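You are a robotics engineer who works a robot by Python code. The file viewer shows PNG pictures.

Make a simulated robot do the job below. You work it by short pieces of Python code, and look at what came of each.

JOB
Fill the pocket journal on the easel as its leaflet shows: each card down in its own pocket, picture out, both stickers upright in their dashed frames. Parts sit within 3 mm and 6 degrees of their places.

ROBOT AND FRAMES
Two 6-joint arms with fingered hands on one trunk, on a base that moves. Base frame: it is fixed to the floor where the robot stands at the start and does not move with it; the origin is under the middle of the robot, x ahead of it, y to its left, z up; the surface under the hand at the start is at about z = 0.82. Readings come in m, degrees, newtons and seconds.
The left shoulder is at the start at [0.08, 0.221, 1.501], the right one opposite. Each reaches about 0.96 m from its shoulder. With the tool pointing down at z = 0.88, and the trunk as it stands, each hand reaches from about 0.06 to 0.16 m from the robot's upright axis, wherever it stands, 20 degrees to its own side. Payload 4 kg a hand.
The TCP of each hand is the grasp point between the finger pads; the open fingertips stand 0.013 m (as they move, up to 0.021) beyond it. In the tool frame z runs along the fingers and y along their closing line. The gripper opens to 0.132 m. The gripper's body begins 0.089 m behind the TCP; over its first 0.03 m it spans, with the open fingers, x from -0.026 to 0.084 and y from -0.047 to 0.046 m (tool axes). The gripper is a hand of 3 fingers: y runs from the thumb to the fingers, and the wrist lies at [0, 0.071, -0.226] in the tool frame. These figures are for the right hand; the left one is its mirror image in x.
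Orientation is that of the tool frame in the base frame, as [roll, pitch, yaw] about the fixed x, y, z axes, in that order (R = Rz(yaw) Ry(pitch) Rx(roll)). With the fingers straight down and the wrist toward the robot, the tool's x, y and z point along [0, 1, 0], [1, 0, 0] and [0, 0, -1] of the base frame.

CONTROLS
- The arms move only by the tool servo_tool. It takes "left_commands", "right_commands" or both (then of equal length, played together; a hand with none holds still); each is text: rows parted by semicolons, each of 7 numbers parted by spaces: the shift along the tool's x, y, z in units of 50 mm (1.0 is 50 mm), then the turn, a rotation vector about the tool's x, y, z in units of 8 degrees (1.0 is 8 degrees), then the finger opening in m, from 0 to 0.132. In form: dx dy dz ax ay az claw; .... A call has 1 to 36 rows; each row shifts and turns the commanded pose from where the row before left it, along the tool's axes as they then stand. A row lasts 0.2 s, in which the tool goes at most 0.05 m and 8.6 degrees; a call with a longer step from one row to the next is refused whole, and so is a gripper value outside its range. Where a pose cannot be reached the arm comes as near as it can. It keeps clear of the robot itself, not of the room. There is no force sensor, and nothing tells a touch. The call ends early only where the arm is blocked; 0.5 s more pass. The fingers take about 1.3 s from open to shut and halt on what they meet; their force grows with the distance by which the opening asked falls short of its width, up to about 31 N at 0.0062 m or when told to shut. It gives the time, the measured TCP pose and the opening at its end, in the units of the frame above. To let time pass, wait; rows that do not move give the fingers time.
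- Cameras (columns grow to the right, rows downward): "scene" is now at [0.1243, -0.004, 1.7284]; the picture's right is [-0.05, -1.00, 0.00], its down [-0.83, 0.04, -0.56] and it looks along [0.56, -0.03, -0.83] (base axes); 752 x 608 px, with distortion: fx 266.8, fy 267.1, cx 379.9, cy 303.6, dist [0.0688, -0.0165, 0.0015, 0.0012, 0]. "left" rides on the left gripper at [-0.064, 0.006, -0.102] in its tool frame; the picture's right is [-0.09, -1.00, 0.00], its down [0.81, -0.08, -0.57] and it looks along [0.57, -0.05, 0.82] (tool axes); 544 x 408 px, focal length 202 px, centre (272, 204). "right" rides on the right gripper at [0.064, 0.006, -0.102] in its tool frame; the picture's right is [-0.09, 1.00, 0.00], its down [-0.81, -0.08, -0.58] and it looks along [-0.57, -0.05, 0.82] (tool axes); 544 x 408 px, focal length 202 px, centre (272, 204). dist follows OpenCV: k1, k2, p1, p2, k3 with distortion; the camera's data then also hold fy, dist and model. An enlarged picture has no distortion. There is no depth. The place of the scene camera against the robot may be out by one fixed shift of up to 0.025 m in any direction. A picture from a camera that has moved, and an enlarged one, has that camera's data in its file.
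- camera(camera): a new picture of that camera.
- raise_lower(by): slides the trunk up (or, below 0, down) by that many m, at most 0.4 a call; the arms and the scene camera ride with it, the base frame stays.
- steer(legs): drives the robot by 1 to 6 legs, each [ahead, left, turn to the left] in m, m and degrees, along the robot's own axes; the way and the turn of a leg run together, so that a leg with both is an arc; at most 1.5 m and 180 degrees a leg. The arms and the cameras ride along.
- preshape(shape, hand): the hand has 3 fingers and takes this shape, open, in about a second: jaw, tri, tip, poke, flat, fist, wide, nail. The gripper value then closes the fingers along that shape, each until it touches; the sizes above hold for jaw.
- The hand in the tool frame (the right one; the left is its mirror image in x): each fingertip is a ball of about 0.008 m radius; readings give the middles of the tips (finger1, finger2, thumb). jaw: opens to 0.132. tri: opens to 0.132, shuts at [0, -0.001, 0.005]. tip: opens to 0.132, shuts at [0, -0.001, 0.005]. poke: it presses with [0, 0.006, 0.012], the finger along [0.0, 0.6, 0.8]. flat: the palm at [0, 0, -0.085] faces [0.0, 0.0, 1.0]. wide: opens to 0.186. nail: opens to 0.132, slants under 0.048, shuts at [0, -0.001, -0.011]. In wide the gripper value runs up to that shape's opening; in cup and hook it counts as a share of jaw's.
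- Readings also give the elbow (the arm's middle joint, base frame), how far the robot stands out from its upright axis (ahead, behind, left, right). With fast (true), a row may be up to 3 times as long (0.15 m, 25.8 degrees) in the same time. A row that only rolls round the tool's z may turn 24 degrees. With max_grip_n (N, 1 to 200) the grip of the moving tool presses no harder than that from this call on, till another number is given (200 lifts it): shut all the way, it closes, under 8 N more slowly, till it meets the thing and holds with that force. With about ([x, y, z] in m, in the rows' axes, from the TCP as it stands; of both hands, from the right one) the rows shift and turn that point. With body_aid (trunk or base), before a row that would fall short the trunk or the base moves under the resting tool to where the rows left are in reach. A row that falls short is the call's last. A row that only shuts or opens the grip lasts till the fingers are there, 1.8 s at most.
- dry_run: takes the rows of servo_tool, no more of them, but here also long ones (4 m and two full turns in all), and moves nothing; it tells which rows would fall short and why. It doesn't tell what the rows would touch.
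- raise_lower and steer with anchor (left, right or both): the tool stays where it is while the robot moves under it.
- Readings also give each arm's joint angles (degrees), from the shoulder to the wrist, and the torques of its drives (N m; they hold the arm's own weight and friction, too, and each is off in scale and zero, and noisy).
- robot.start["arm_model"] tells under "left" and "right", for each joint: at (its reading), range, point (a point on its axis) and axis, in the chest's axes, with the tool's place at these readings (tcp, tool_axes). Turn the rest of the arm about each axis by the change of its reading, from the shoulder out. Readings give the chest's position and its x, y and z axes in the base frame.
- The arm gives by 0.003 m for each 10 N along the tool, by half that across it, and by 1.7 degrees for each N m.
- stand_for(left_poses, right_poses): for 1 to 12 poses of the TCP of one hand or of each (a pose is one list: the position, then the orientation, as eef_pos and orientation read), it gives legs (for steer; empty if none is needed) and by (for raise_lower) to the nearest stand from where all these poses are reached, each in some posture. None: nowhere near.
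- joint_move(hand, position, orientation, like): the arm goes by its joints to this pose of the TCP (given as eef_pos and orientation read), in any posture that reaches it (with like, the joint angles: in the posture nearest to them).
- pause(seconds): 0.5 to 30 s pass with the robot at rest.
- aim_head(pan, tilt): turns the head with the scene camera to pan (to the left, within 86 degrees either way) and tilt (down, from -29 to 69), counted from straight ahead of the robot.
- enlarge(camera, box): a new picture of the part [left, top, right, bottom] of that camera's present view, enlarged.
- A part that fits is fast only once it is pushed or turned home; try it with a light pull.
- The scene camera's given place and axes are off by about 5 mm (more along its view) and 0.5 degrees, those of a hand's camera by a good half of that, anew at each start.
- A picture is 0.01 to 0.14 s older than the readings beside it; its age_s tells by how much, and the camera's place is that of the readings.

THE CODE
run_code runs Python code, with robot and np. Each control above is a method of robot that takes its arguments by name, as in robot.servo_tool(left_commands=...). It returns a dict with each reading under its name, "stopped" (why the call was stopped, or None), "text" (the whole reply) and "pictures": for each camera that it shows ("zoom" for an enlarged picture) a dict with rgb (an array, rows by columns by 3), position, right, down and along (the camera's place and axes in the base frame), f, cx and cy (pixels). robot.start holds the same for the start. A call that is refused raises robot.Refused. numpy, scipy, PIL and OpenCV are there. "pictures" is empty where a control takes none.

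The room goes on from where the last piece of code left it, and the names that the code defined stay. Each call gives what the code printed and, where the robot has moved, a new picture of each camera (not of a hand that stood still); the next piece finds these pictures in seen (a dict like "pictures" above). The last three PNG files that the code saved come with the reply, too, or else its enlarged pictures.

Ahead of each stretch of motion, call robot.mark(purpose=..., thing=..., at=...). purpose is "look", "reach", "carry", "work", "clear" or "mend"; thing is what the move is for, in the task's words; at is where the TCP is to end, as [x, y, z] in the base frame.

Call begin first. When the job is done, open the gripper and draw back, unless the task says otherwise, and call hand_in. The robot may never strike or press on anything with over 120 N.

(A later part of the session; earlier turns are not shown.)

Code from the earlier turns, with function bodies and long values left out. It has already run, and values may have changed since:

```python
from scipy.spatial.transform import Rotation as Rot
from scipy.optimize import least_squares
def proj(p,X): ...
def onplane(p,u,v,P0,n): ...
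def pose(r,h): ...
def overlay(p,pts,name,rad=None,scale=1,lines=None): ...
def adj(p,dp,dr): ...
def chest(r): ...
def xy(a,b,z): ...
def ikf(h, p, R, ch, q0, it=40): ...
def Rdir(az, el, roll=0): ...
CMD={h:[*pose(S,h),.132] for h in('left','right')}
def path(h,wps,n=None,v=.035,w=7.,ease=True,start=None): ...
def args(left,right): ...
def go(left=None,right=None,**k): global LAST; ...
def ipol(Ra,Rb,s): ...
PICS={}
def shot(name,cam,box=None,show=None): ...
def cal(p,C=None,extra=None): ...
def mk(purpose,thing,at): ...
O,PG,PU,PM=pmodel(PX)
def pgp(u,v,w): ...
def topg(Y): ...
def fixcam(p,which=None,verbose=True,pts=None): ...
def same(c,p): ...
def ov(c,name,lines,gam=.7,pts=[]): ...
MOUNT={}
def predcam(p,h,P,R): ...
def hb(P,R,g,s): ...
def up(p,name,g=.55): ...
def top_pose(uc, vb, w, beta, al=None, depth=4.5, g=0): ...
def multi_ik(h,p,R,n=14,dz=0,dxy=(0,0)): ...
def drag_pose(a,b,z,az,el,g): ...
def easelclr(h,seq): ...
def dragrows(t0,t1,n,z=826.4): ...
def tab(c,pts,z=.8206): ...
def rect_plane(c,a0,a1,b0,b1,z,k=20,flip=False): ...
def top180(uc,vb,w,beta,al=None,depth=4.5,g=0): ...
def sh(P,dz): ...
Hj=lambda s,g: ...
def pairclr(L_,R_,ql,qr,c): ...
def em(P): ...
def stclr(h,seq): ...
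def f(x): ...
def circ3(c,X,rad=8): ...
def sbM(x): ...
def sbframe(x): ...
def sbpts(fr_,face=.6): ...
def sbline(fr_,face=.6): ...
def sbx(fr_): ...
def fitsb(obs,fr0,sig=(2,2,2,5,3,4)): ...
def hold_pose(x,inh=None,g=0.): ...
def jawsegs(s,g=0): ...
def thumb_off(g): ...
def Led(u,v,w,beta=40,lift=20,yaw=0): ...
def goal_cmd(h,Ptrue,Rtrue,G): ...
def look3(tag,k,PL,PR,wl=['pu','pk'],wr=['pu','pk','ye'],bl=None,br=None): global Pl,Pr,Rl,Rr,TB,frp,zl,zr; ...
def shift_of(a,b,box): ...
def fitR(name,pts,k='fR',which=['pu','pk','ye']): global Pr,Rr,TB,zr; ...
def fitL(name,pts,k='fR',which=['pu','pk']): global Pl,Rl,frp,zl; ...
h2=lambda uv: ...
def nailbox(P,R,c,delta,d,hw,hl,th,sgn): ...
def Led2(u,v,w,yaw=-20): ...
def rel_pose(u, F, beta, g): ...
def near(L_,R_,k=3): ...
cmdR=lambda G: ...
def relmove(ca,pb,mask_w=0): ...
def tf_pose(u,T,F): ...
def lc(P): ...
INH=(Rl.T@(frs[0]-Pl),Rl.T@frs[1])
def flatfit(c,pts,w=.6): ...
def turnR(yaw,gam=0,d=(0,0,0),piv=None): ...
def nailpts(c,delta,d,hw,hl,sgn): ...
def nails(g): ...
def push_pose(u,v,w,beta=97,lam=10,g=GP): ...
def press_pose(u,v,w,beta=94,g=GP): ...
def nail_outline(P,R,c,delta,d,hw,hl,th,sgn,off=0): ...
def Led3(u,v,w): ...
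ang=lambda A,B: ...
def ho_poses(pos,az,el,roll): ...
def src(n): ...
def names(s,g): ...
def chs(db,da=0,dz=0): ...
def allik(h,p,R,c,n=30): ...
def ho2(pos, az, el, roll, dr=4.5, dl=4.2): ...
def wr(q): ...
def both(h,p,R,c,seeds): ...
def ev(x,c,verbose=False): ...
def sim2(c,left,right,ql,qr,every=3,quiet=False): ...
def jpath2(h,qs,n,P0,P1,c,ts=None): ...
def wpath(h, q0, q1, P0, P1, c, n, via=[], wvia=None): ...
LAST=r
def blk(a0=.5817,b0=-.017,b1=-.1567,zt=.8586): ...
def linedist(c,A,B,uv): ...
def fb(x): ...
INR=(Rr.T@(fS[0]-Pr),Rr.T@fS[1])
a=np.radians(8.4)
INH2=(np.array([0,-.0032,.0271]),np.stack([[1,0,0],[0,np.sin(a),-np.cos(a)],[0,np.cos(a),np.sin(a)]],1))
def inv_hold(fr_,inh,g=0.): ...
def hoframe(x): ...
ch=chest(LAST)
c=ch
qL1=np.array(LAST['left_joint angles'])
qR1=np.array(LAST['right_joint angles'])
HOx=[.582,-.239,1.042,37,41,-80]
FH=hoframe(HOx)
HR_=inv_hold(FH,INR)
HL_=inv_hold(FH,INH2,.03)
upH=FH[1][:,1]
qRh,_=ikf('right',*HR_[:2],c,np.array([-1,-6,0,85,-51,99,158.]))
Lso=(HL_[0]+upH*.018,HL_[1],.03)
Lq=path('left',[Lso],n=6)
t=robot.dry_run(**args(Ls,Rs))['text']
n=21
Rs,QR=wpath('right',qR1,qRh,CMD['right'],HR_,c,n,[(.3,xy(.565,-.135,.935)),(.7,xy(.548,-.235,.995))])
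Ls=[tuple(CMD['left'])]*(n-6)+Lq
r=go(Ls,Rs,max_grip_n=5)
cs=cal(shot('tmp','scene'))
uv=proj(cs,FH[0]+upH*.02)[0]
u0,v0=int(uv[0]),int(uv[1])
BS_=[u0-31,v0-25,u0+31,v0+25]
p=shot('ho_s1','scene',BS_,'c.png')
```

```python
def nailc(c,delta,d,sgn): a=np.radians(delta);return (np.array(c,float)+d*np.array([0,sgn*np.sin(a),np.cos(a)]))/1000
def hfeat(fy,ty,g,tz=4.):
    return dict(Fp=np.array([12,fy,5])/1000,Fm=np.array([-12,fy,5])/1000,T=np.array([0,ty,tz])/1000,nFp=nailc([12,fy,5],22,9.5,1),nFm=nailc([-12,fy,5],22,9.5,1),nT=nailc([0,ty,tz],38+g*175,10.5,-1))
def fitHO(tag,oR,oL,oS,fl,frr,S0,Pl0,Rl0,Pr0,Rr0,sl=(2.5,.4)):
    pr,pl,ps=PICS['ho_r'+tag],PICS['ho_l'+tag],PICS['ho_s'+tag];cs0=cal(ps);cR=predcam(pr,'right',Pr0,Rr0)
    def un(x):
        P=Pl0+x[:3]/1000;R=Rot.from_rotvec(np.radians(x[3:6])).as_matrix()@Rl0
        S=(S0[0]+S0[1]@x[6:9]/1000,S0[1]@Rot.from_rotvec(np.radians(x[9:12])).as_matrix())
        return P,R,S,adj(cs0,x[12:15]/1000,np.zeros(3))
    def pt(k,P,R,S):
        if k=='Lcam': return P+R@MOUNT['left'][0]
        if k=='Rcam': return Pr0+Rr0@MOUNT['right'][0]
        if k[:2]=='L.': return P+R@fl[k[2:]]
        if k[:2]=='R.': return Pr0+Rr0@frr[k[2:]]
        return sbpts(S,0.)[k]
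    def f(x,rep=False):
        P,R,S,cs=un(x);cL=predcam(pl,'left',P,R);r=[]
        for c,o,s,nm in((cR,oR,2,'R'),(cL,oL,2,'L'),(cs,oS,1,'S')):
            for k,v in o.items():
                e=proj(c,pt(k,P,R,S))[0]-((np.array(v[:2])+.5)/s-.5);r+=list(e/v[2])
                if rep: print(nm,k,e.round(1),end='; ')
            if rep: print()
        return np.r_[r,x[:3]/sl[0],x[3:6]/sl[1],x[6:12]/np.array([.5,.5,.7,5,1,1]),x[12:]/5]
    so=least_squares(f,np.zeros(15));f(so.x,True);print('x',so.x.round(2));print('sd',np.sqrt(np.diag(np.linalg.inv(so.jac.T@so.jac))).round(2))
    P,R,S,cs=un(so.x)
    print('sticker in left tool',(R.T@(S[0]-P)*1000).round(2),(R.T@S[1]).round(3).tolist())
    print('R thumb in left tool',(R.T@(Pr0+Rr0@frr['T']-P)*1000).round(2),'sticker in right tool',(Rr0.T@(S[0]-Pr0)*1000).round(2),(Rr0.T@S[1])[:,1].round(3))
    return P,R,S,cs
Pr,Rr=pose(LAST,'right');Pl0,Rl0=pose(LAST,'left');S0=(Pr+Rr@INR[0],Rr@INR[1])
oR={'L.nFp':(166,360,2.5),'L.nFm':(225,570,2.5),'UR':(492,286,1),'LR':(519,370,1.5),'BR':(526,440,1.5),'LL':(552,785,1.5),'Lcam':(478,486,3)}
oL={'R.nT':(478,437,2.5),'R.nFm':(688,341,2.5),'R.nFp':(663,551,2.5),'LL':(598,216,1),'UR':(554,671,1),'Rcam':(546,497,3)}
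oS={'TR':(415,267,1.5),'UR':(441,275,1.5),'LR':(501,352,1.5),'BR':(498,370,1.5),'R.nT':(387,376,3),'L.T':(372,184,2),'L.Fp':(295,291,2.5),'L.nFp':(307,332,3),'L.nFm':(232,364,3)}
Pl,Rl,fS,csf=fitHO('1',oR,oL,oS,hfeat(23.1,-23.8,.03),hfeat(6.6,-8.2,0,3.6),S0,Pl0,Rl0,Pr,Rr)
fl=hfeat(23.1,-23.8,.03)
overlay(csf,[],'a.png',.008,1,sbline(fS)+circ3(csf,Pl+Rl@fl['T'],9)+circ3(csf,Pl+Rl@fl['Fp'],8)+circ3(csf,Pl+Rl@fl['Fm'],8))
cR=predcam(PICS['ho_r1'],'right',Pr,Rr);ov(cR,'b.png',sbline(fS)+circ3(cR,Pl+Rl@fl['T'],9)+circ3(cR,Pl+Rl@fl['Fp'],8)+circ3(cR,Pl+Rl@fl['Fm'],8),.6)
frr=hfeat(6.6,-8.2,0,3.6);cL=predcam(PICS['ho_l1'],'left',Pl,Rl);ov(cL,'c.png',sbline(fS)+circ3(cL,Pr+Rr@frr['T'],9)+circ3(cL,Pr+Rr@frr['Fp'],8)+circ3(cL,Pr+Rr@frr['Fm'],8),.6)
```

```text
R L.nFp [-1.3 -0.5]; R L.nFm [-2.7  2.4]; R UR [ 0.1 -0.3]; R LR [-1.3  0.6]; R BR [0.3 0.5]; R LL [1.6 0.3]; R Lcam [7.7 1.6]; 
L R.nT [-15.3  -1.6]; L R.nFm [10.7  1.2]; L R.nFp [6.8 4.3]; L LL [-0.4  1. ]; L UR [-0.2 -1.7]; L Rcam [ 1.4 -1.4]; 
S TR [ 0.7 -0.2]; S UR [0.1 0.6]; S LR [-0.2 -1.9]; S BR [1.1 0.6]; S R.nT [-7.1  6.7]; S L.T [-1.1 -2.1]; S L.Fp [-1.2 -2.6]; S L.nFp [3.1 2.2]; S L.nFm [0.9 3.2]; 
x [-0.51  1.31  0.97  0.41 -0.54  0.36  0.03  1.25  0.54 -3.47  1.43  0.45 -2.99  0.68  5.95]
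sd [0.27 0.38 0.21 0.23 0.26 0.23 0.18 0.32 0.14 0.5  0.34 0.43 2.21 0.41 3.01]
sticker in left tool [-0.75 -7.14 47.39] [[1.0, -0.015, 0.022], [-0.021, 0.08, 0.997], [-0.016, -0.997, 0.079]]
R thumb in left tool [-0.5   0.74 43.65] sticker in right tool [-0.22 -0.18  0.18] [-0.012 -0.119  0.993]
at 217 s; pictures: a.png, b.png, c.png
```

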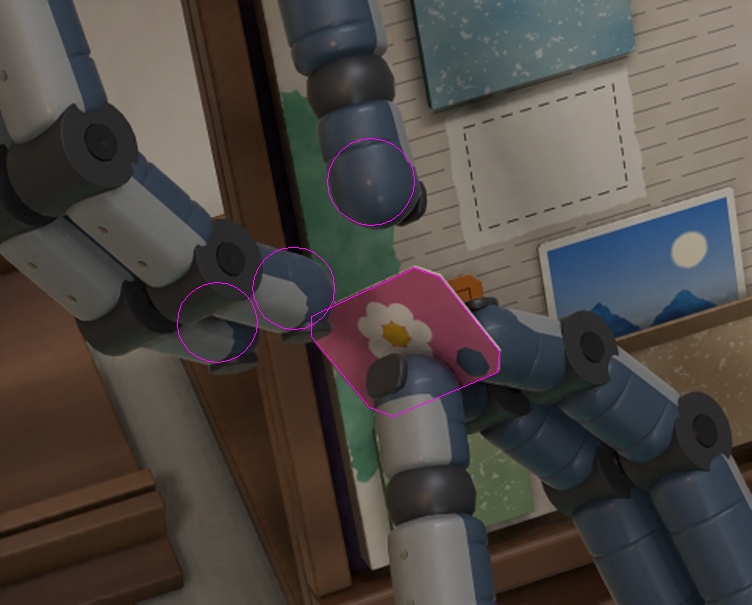

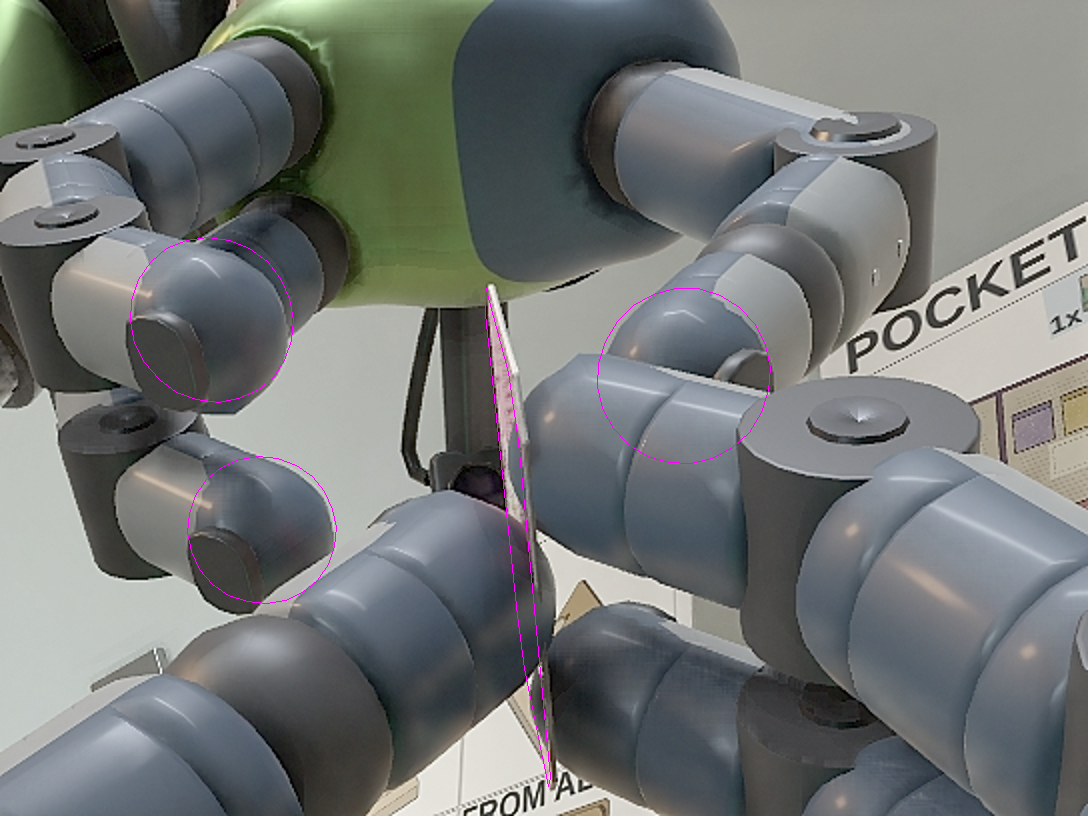

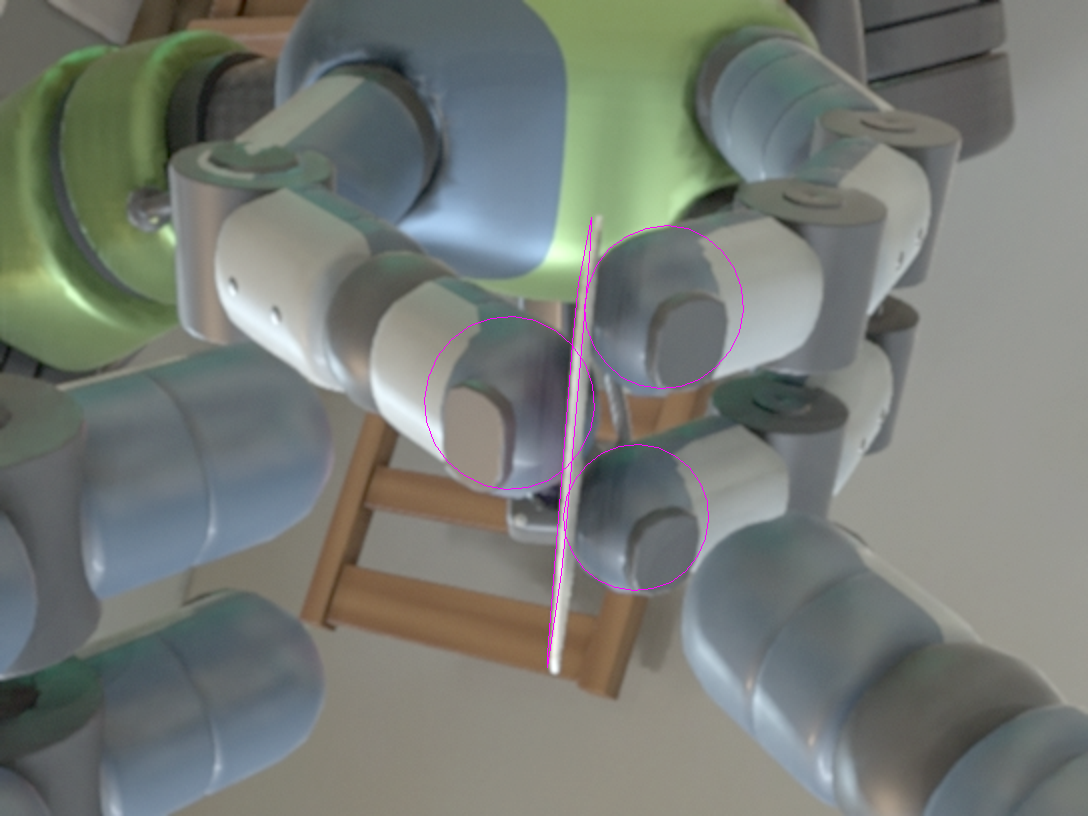

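```python
def inh_of(tilt,depth=4.6,x=0.,mid=(0.0,3.95)):
    a=np.radians(tilt);M=np.stack([[1,0,0],[0,np.sin(a),-np.cos(a)],[0,np.cos(a),np.sin(a)]],1)
    return (np.array([x,*mid])/1000-M[:,1]*(28-depth)/1000,M)
GT=inv_hold(fS,inh_of(6,4.6,-.15),.016)
G=goal_cmd('left',Pl,Rl,GT);print((Rl.T@(GT[0]-Pl)*1000).round(1),np.degrees(Rot.from_matrix(Rl.T@GT[1]).as_rotvec()).round(1))
p_,R_,g_=CMD['left'];d=G[0]-p_;upS=fS[1][:,1];dn=d-upS*(d@upS)
seq=path('left',[(p_+dn*.85+upS*(d@upS)*.45,ipol(R_,G[1],.7),.024),G],n=5)
mk('reach','pink sticker',GT[0])
Pm0,Rm0=pose(LAST,'left')
r=go(left=seq,max_grip_n=5)
Pm,Rm=pose(r,'left');Pl=Pl+Pm-Pm0;Rl=Rm@Rm0.T@Rl
print('est err',(Rl.T@(Pl-GT[0])*1000).round(1),r['left_fingertips'],r['right_fingertips'])
print('right moved',((pose(r,'right')[0]-Pr)*1000).round(1))
shot('ho_r2','right',[200,110,345,220]);shot('ho_l2','left',[200,110,345,220]);shot('ho_s2','scene',BS_)
Pr2,Rr2=pose(r,'right');fl=hfeat(16,-17,.016)
cs=same(csf,PICS['ho_s2'])
overlay(cs,[],'a.png',.008,1,sbline(fS)+circ3(cs,Pl+Rl@fl['T'],9)+circ3(cs,Pl+Rl@fl['Fp'],8)+circ3(cs,Pl+Rl@fl['Fm'],8))
cR=predcam(PICS['ho_r2'],'right',Pr,Rr);ov(cR,'b.png',sbline(fS)+circ3(cR,Pl+Rl@fl['T'],9)+circ3(cR,Pl+Rl@fl['Fp'],8)+circ3(cR,Pl+Rl@fl['Fm'],8),.6)
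cL=predcam(PICS['ho_l2'],'left',Pl,Rl);ov(cL,'c.png',sbline(fS)+circ3(cL,Pr+Rr@frr['T'],9)+circ3(cL,Pr+Rr@frr['Fp'],8)+circ3(cL,Pr+Rr@frr['Fm'],8),.6)
```

```text
[-1.  -5.4 20.1] [-1.4  1.  -1.2]
left abz [ 0.5913 -0.2353  1.0479] err mm [0.  0.7 0.1] deg [-0.5   0.19 -0.21] grip 0.0169 q [-11.1, 26.2, 0.0, 100.3, 49.9, -101.5, -156.6]
stopped None t 218.2
est err [-0.  -0.9 -0.3] [[-0.0115, 0.0152, 0.0051], [0.0121, 0.0163, 0.0052], [0.0002, -0.0158, 0.0043]] [[0.0116, 0.0073, 0.0047], [-0.0122, 0.0063, 0.005], [0.0005, -0.0086, 0.0044]]
right moved [0.7 1.5 1.5]
at 218 s; pictures: scene, left, a.png, b.png, c.png
```

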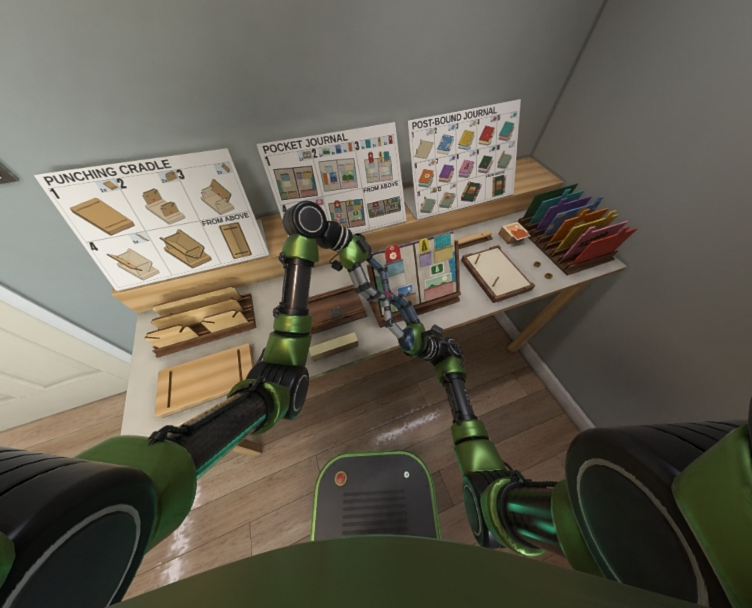

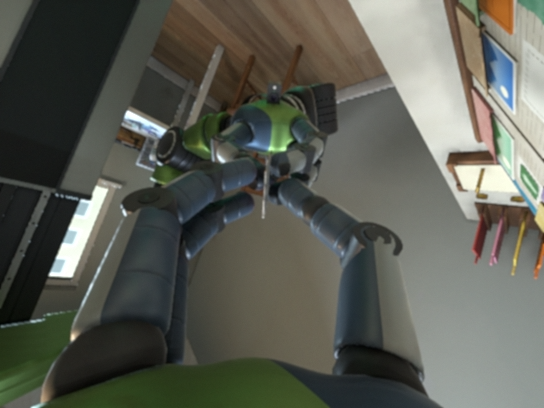

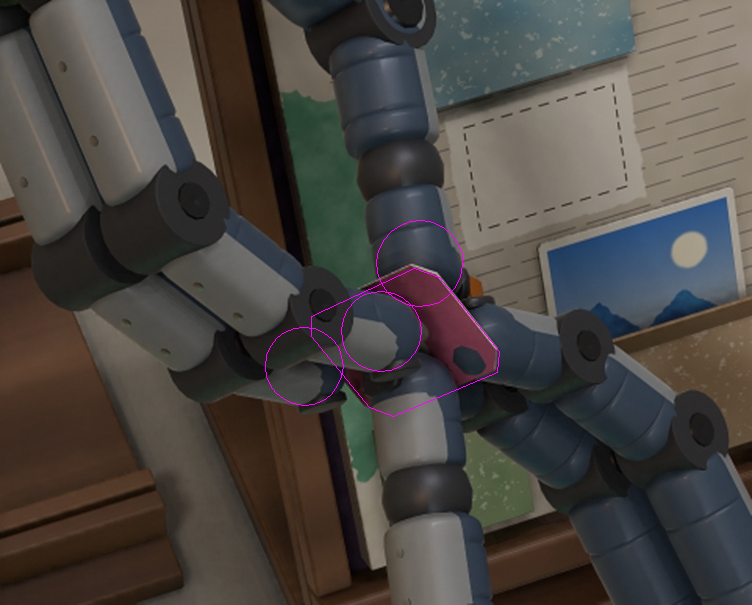

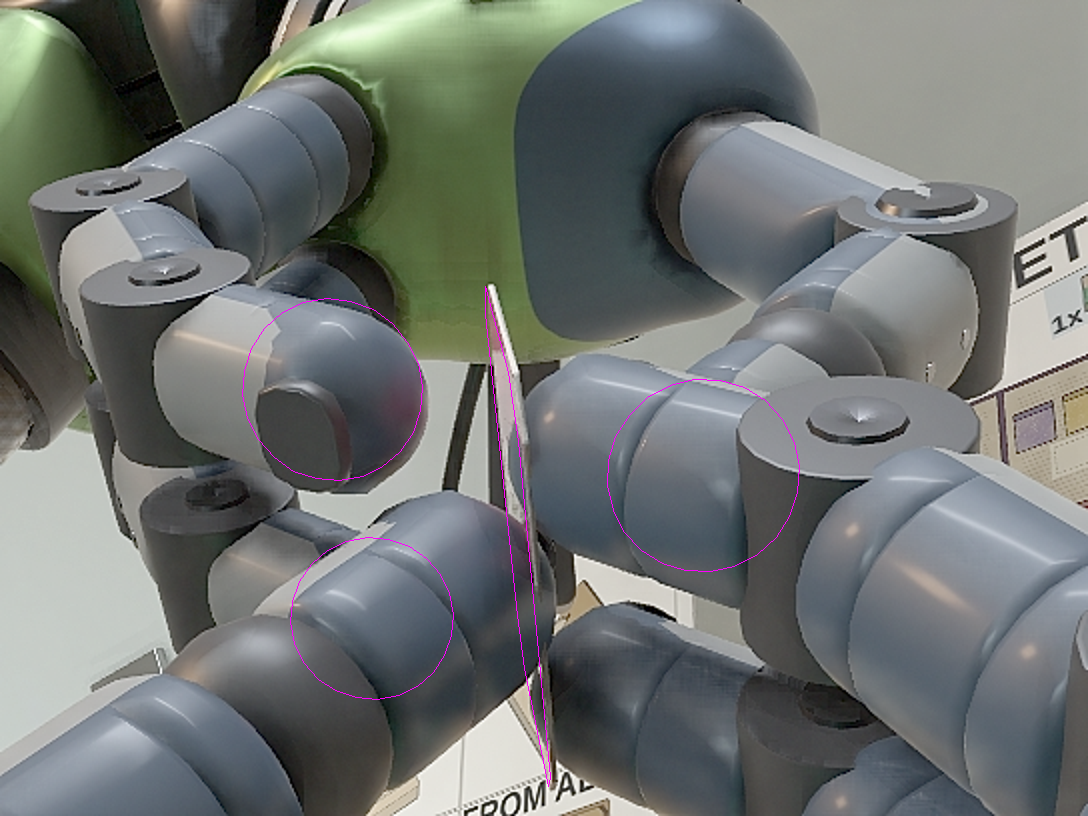

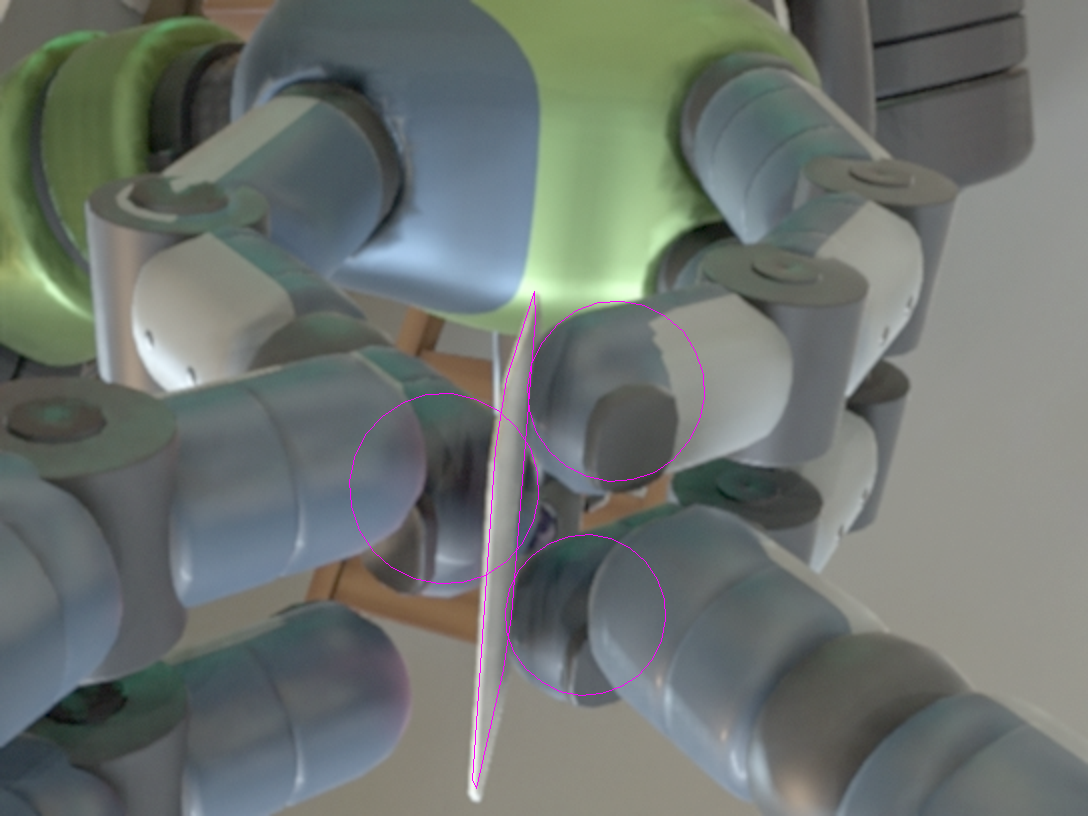

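```python
oR={'L.Fp':(338,399,2.),'UR':(492,286,1),'LR':(519,370,1.5),'BR':(526,440,1.5),'LL':(552,785,1.5)}
oL={'R.Fm':(620,399,2.5),'R.Fp':(587,626,2.5),'R.T':(444,501,2.5),'LL':(534,294,2),'UR':(475,800,1)}
oS={'TR':(413,265,1.5),'UR':(438,273,1.5),'LR':(498,350,1.5),'BR':(496,369,1.5),'L.Fp':(382,331,2),'L.Fm':(302,368,2.5)}
Pl_b,Rl_b,fS2,csf2=fitHO('2',oR,oL,oS,hfeat(16,-16.6,.016),hfeat(6.6,-8.2,0,3.6),fS,Pl,Rl,Pr,Rr,sl=(1.2,.3))
p=shot('ho_s2b','scene',[BS_[0]+18,BS_[1]+15,BS_[2]-16,BS_[3]-10],'a.png')
up(PICS['ho_l2'],'b.png',.6)
```

```text
R L.Fp [-0.5 -0.6]; R UR [-0.4 -0.2]; R LR [-1.3  0.6]; R BR [0.2 0.6]; R LL [-0.1  0.2]; 
L R.Fm [-3.6  0.6]; L R.Fp [-2.5 -1.3]; L R.T [-1.4 -2. ]; L LL [0.4 2.5]; L UR [ 0.7 -0.6]; 
S TR [-0.7 -0.2]; S UR [0.  0.5]; S LR [ 0.4 -1.6]; S BR [0.6 0.1]; S L.Fp [-1.1  2. ]; S L.Fm [0.8 0.2]; 
x [-0.2  -0.51 -0.92  0.16  0.17 -0.07 -0.06  0.12  0.13  0.26  0.44 -0.07  0.06 -0.23  1.05]
sd [0.31 0.42 0.2  0.27 0.27 0.29 0.2  0.38 0.14 0.5  0.37 0.44 2.37 0.48 3.25]
sticker in left tool [ 0.17 -1.08 26.46] [[1.0, -0.0, 0.009], [-0.009, 0.11, 0.994], [-0.001, -0.994, 0.11]]
R thumb in left tool [ 0.38  6.75 23.04] sticker in right tool [-0.28 -0.32  0.28] [-0.011 -0.123  0.992]
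at 218 s; pictures: a.png, b.png
```

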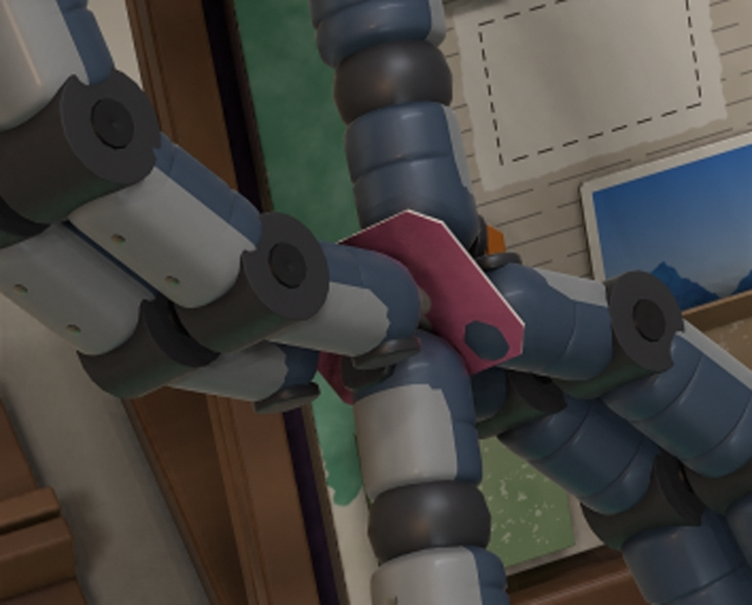

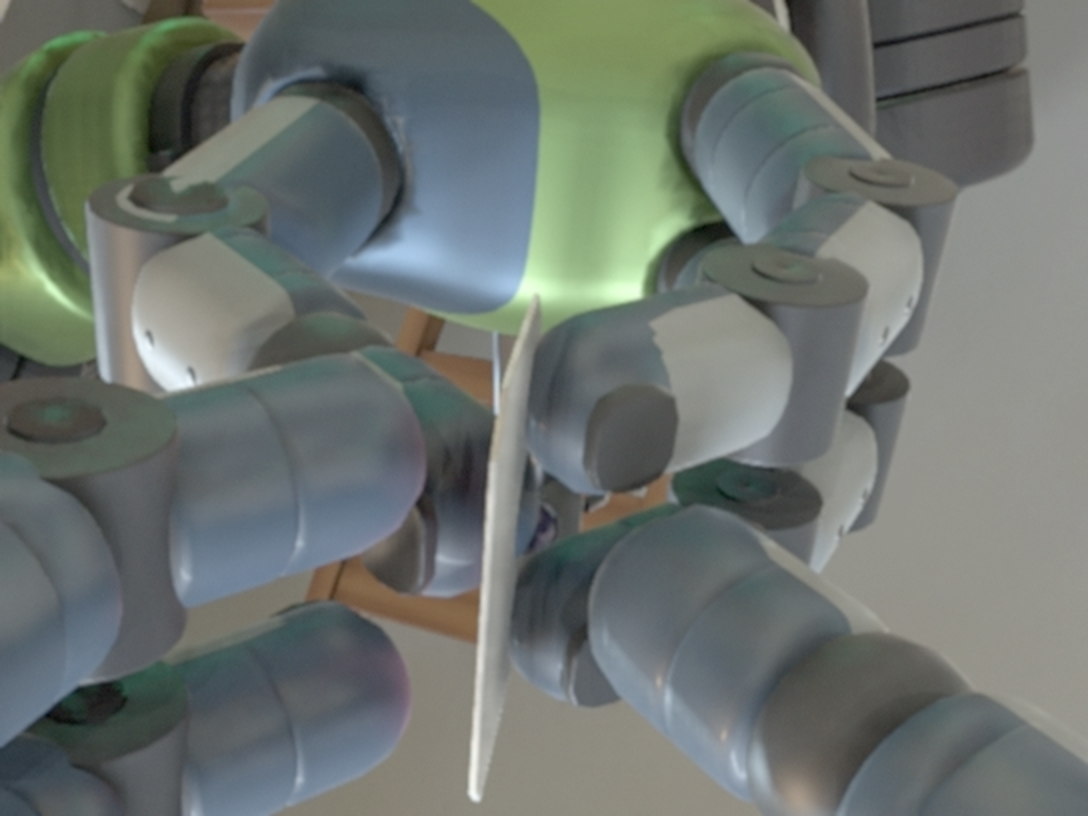

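```python
Pl,Rl,fS,csf=Pl_b,Rl_b,fS2,csf2
p_,R_,g_=CMD['left'];p1=p_+Rl@np.array([.0002,.001,-.0006])
mk('reach','pink sticker',Pl+p1-p_)
Pm0,Rm0=pose(LAST,'left')
r=go(left=[(p1,R_,.016),(p1,R_,0.)],max_grip_n=5)
Pm,Rm=pose(r,'left');Pl=Pl+Pm-Pm0;Rl=Rm@Rm0.T@Rl
print((Rl.T@(Pm-Pm0)*1000).round(1),r['left_fingertips'],r['right_fingertips'])
up(shot('ho_r3','right',[200,110,345,220]),'b.png',.6);up(shot('ho_l3','left',[200,120,345,230]),'c.png',.6);shot('ho_s3','scene',[BS_[0]+18,BS_[1]+15,BS_[2]-16,BS_[3]-10],'a.png');
```

```text
left abz [ 0.5906 -0.2348  1.0484] err mm [-0.3  0.3 -0.1] deg [-0.5   0.19 -0.21] grip 0.0001 q [-11.1, 26.0, 0.0, 100.6, 49.9, -101.6, -156.6]
stopped None t 219.6
[ 0.3  0.9 -0. ] [[-0.0122, 0.0068, 0.0046], [0.0116, 0.0059, 0.0054], [-0.0004, -0.0065, 0.0042]] [[0.0116, 0.0073, 0.0047], [-0.0122, 0.0063, 0.005], [0.0005, -0.0086, 0.0044]]
at 220 s; pictures: scene, left, b.png, c.png, a.png
```

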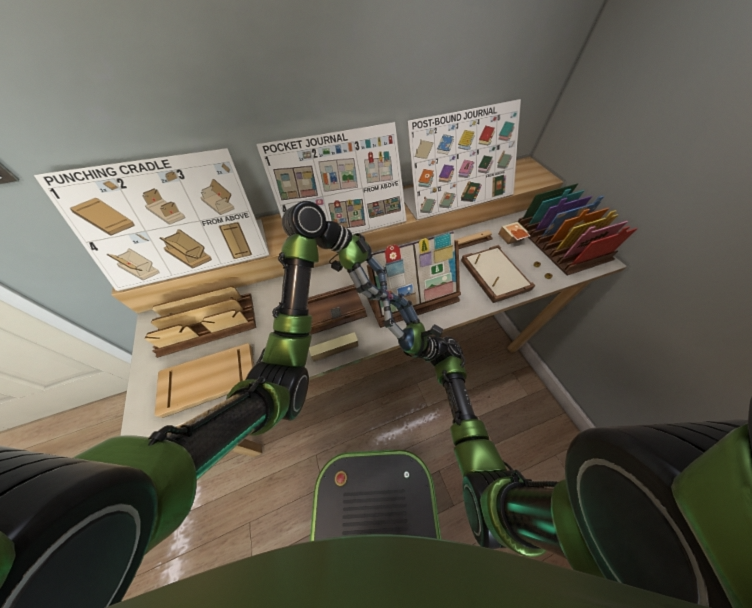

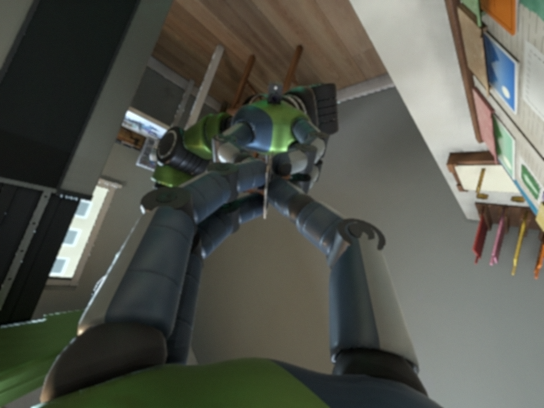

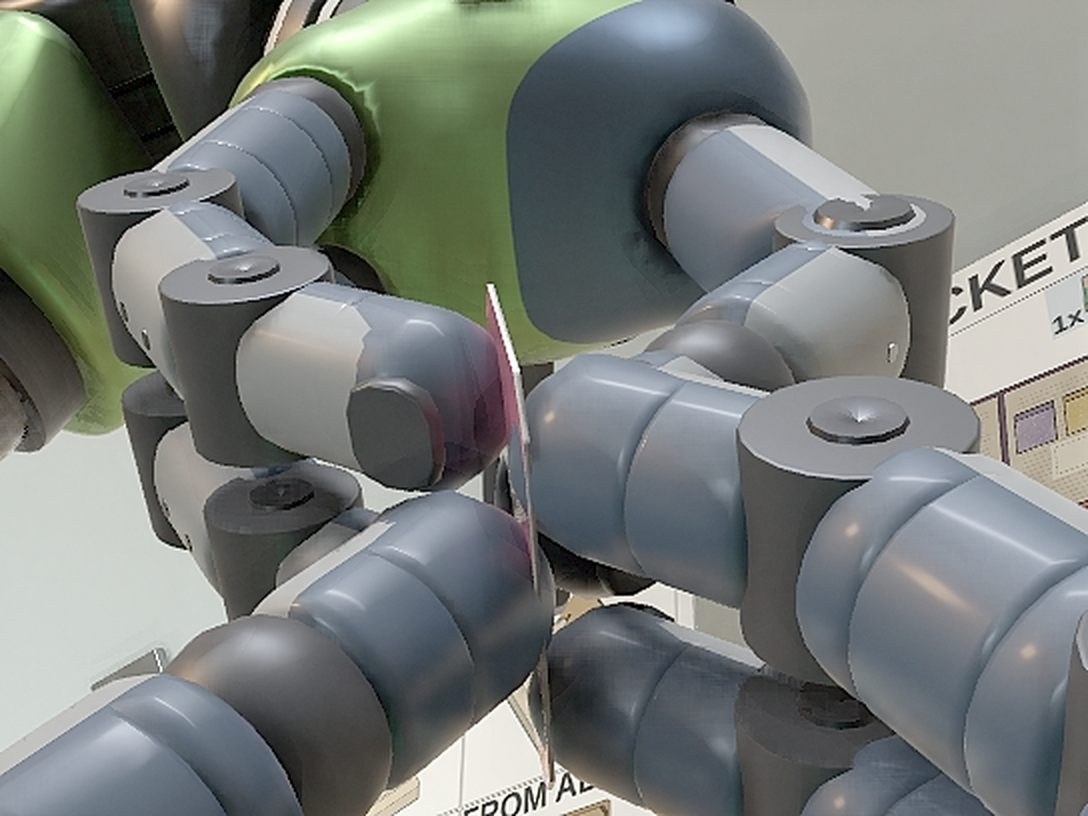

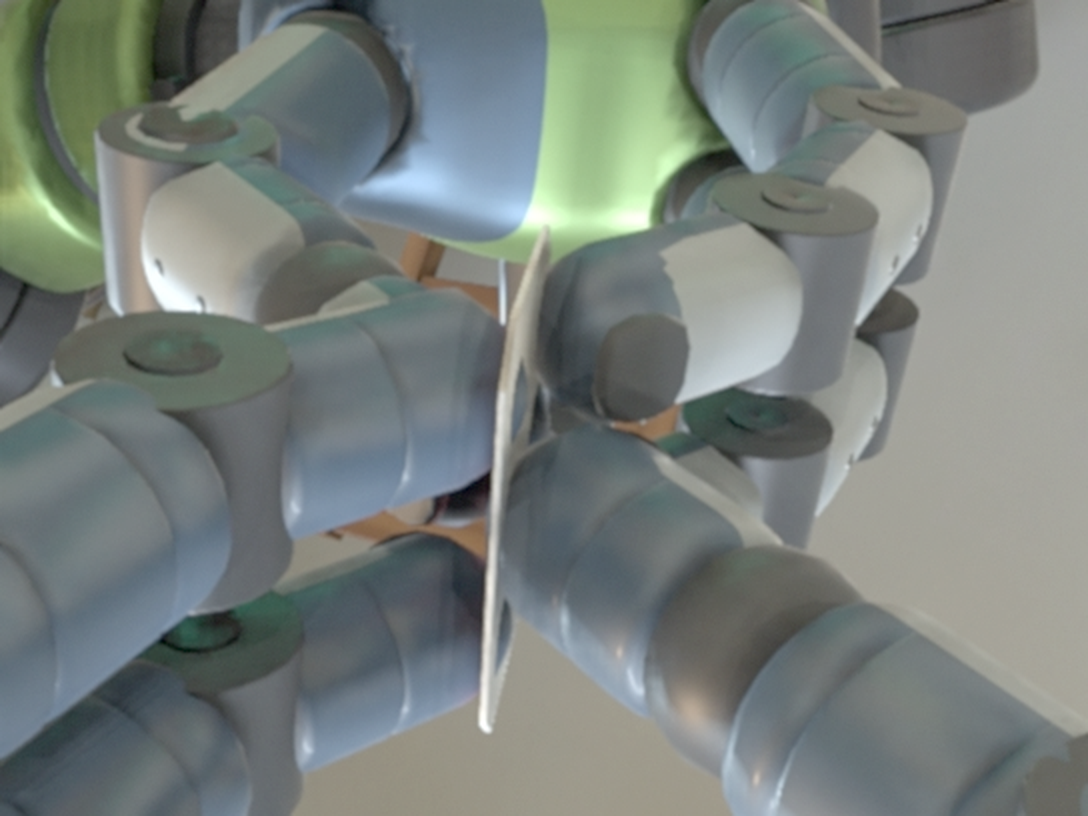

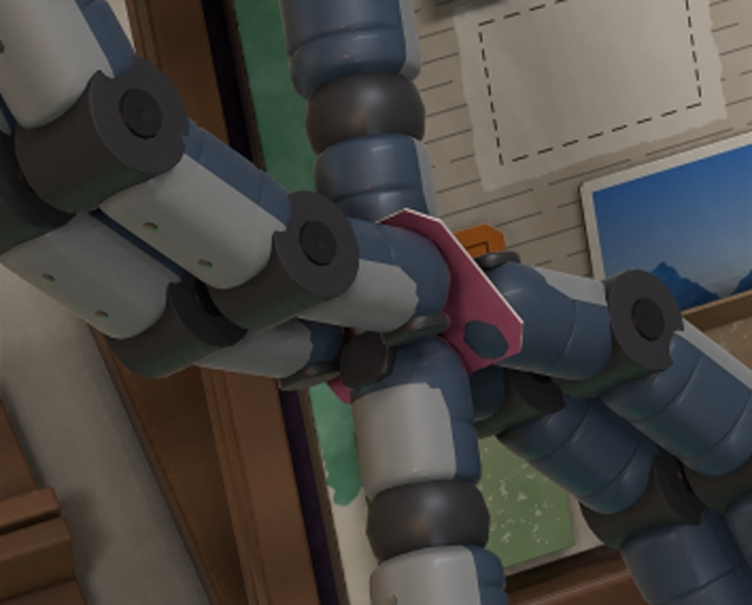

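```python
p_,R_,g_=CMD['right'];upS=fS[1][:,1]
seq=[(p_,R_,.018)]+[(p_-upS*d/1000,R_,g) for d,g in((3,.018),(10,.02),(20,.024),(27,.027))]
mk('clear','pink sticker',seq[-1][0])
r=go(right=seq,max_grip_n=5)
print(r['left_fingertips'],r['right_fingertips'])
up(shot('ho_r4','right',[200,90,345,200]),'b.png',.6);up(shot('ho_l4','left',[200,120,345,230]),'c.png',.6);shot('ho_s4','scene',BS_,'a.png');
```

```text
right abz [ 0.5553 -0.2558  1.0147] err mm [-1.1 -0.2 -1.8] deg [-0.26  0.14 -0.16] grip 0.0263 q [1.5, -7.8, 0.0, 84.6, -51.9, 102.9, 157.8]
stopped None t 222.0
[[-0.0122, 0.0068, 0.0046], [0.0116, 0.0059, 0.0054], [-0.0004, -0.0065, 0.0042]] [[0.0127, 0.0206, 0.0045], [-0.0119, 0.0208, 0.0048], [0.0002, -0.0235, 0.0042]]
at 222 s; pictures: scene, right, b.png, c.png, a.png
```

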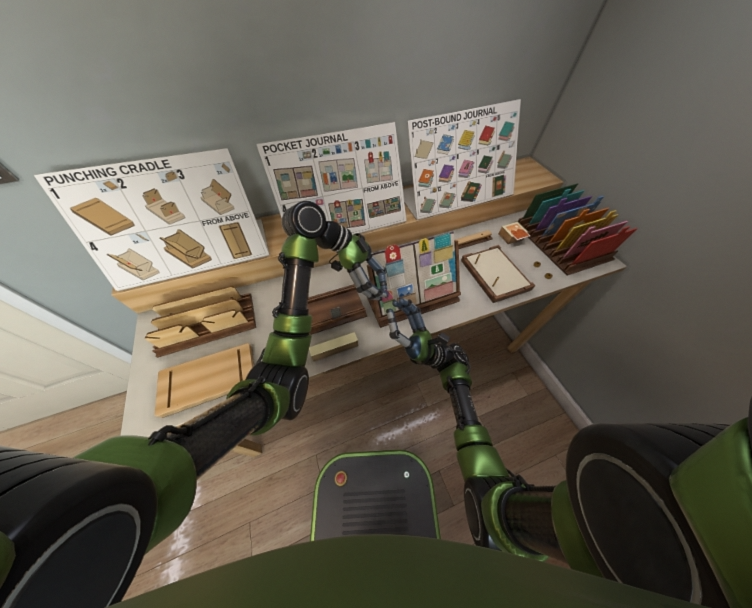

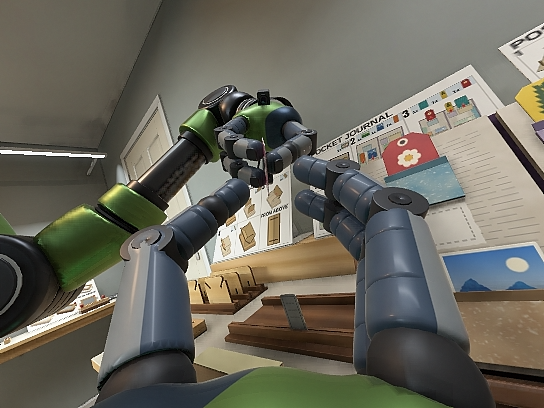

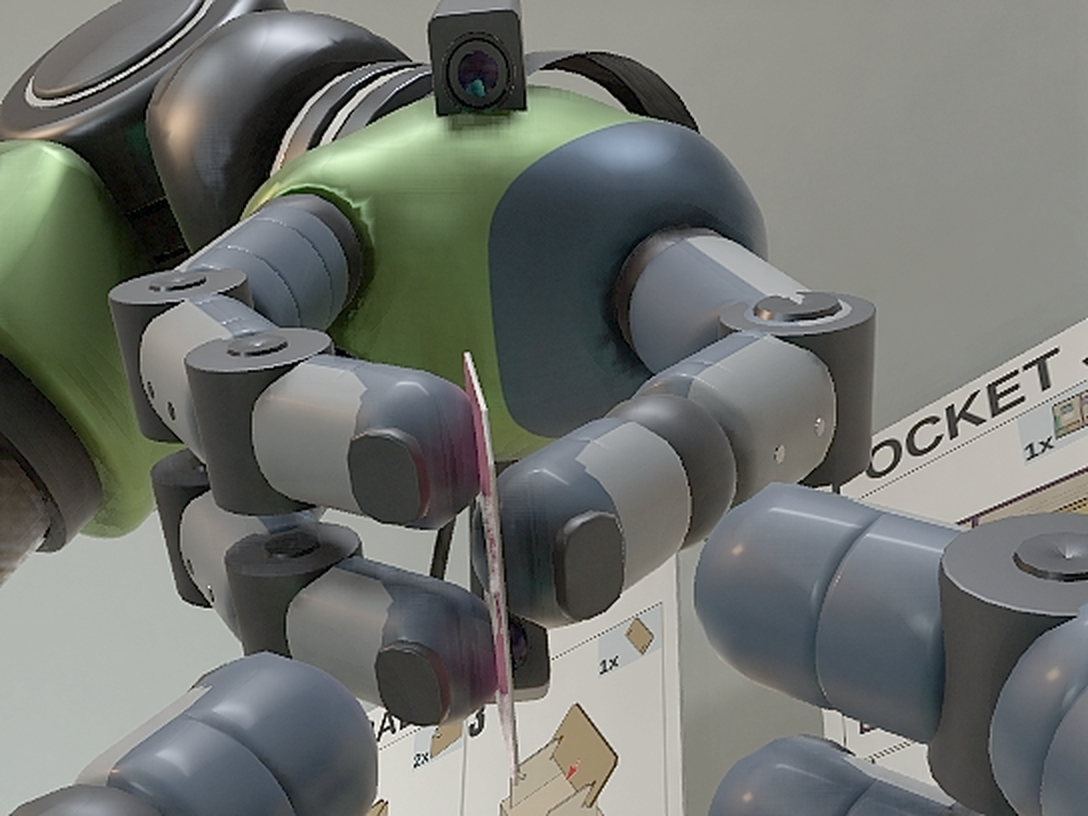

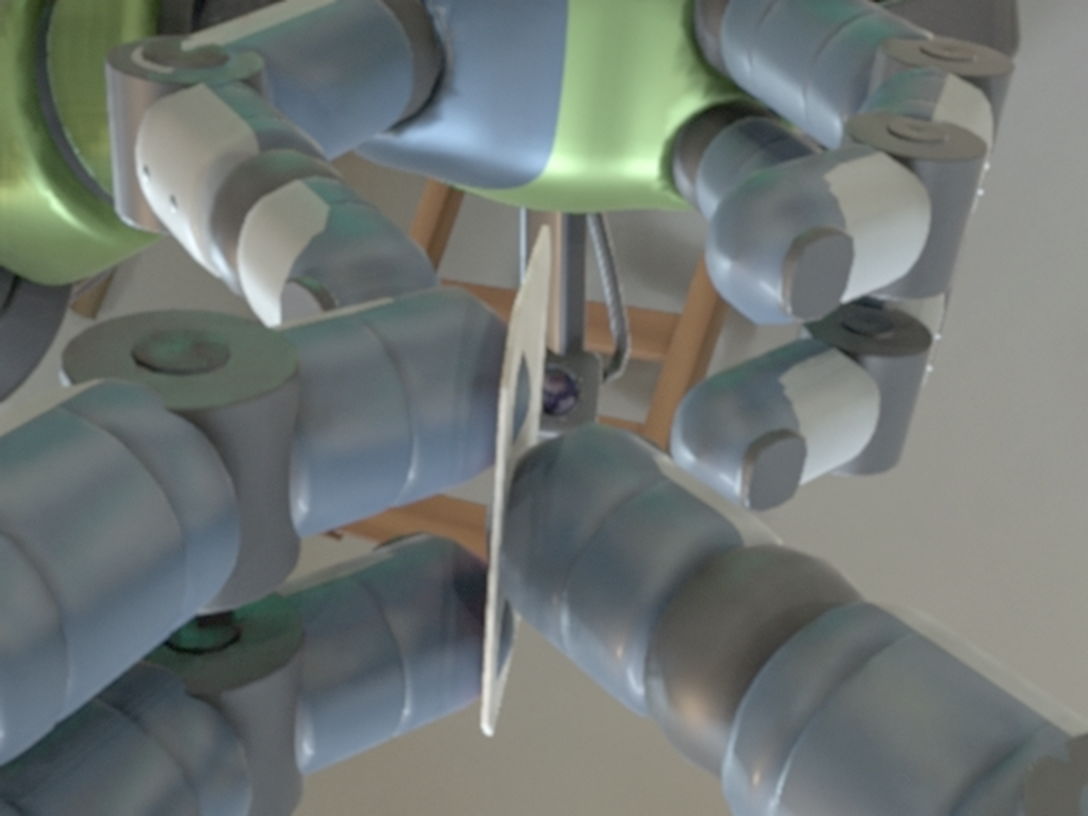

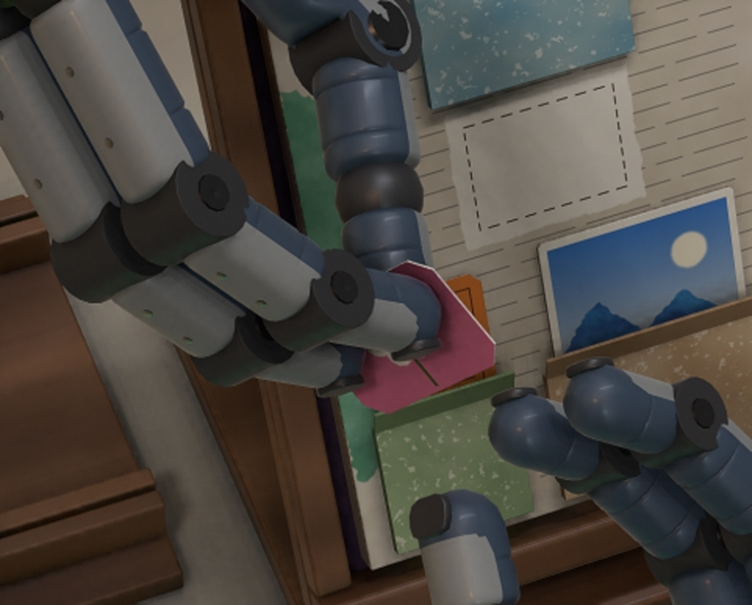

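```python
cL=predcam(PICS['ho_l4'],'left',Pl,Rl);cs=same(csf,PICS['ho_s4'])
fS=fitsb([(cL,0.,dict(LL=(545,227),UL=(505,380),UR=(489,735)),2),(cs,0.3,dict(TR=(409,262),UR=(435,268),LR=(495,345),BR=(494,364),BL=(385,413),LL=(360,405)),1)],fS,(1,1,1,4,2,2))
INH=(Rl.T@(fS[0]-Pl),Rl.T@fS[1]);print((INH[0]*1000).round(2),INH[1].round(3))
print('balls in sticker frame',((np.array(LAST['left_fingertips'])-INH[0])@INH[1]*1000).round(1))
ov(cL,'a.png',sbline(fS,0),.6)
# lower cards' top edges
csp=fixcam(PICS['ho_s4'],['bl','br','gr'])
print([topg(onplane(csp,*uv,pgp(0,0,2),PG[:,2])).round(1) for uv in[(540,246),(733,188),(480,276),(465,126),(615,85),(480,230),(628,186)]])
print({k:topg(PM[k]).round(1).tolist() for k in('blBL','blBR','brTL','brTR','grTL','grTR','fLBL','fLTR')})
```

```text
d [ 0.55  1.82  0.5  -0.47  0.15 -2.66] res [ -4.8   6.8   0.3 -16.8  -3.7   3.4   5.1  -2.6   4.8   1.2   1.7   1.2  -0.3   2.6  -1.5  -6.1  -0.8  -7.7]
[ 0.38 -1.32 24.71] [[ 0.999  0.046  0.012]
 [-0.017  0.101  0.995]
 [ 0.045 -0.994  0.102]]
balls in sticker frame [[-13.6  20.2   5.9]
 [ 10.2  20.4   5.3]
 [ -1.6  19.8  -7.3]]
cam fix [10.6 -0.1  2.3] [-0.09  0.64 -0.01] n 269 med px 0.5520455543145751
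[array([-25.7,  -8.3,   2. ]), array([27.5, -8.7,  2. ]), array([-42.5, -11.4,   2. ]), array([-39.9,  28.9,   2. ]), array([-0. , 27.9,  2. ]), array([-40.5,   0.8,   2. ]), array([-0.4,  0.5,  2. ])]
{'blBL': [-47.8, 36.0, 3.1], 'blBR': [5.9, 36.0, 3.1], 'brTL': [-30.1, -44.4, 3.1], 'brTR': [31.8, -44.4, 3.1], 'grTL': [-76.9, -44.4, 3.1], 'grTR': [-39.4, -44.4, 3.1], 'fLBL': [-40.5, 0.0, -0.0], 'fLTR': [-0.0, 28.1, -0.0]}
at 222 s; pictures: a.png
```

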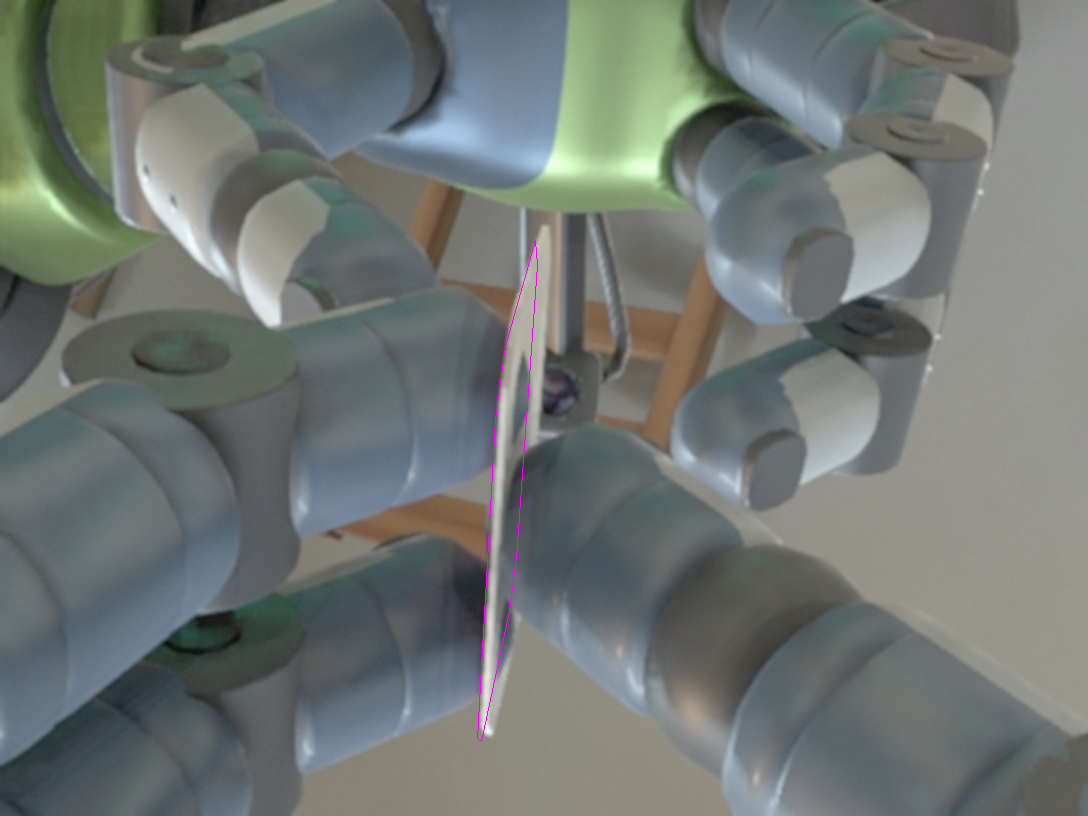

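```python
M_=np.array([[1.0,0,0.009],[-0.009,0.11,0.994],[-0.001,-0.994,0.11]]);M_=Rot.from_matrix(M_).as_matrix()
f0=(Pl+Rl@np.array([-.00013,-.002,.02646]),Rl@M_)
fS=fitsb([(cL,0.,dict(LL=(545,227),UR=(489,735)),2)],f0,(.4,.4,1,4,1,.7))
INH=(Rl.T@(fS[0]-Pl),Rl.T@fS[1]);print((INH[0]*1000).round(2),INH[1].round(3))
print('balls in sticker frame',((np.array(LAST['left_fingertips'])-INH[0])@INH[1]*1000).round(1))
PSs=sbpts(fS,.3);print({k:(proj(cs,PSs[k])[0]-np.array(v)).round(1).tolist() for k,v in dict(TR=(409,262),UR=(435,268),LR=(495,345),BR=(494,364),BL=(385,413),LL=(360,405)).items()})
ov(cL,'a.png',sbline(fS,0),.6)
csg=fixcam(PICS['pg_r1'],['bl','pu','ye','br'])
print('green card top',[topg(onplane(csg,*h2(uv),pgp(0,0,2),PG[:,2])).round(1) for uv in[(940,324),(850,349)]],'blue',topg(onplane(csg,*h2((597,415)),pgp(0,0,2),PG[:,2])).round(1))
```

```text
d [ 0.35  0.72 -0.03 -0.76  0.11  0.04] res [-0.1  1.1  0.2 -1.9]
[ 0.22 -1.96 25.74] [[ 1.    -0.001  0.011]
 [-0.011  0.097  0.995]
 [-0.002 -0.995  0.097]]
balls in sticker frame [[-12.5  21.9   6.5]
 [ 11.3  21.    6. ]
 [ -0.5  21.   -6.6]]
{'TR': [2.6, -1.0], 'UR': [2.2, 1.9], 'LR': [2.2, 0.6], 'BR': [1.3, 2.5], 'BL': [4.4, -0.8], 'LL': [5.1, -1.6]}
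cam fix [ 1.4 -0.4 -1.2] [-0.05 -0.03 -0.02] n 248 med px 0.23356136535702549
green card top [array([161.3, -10.9,   2. ]), array([121. , -10.6,   2. ])] blue [27.8 -8.7  2. ]
at 222 s; pictures: a.png
```

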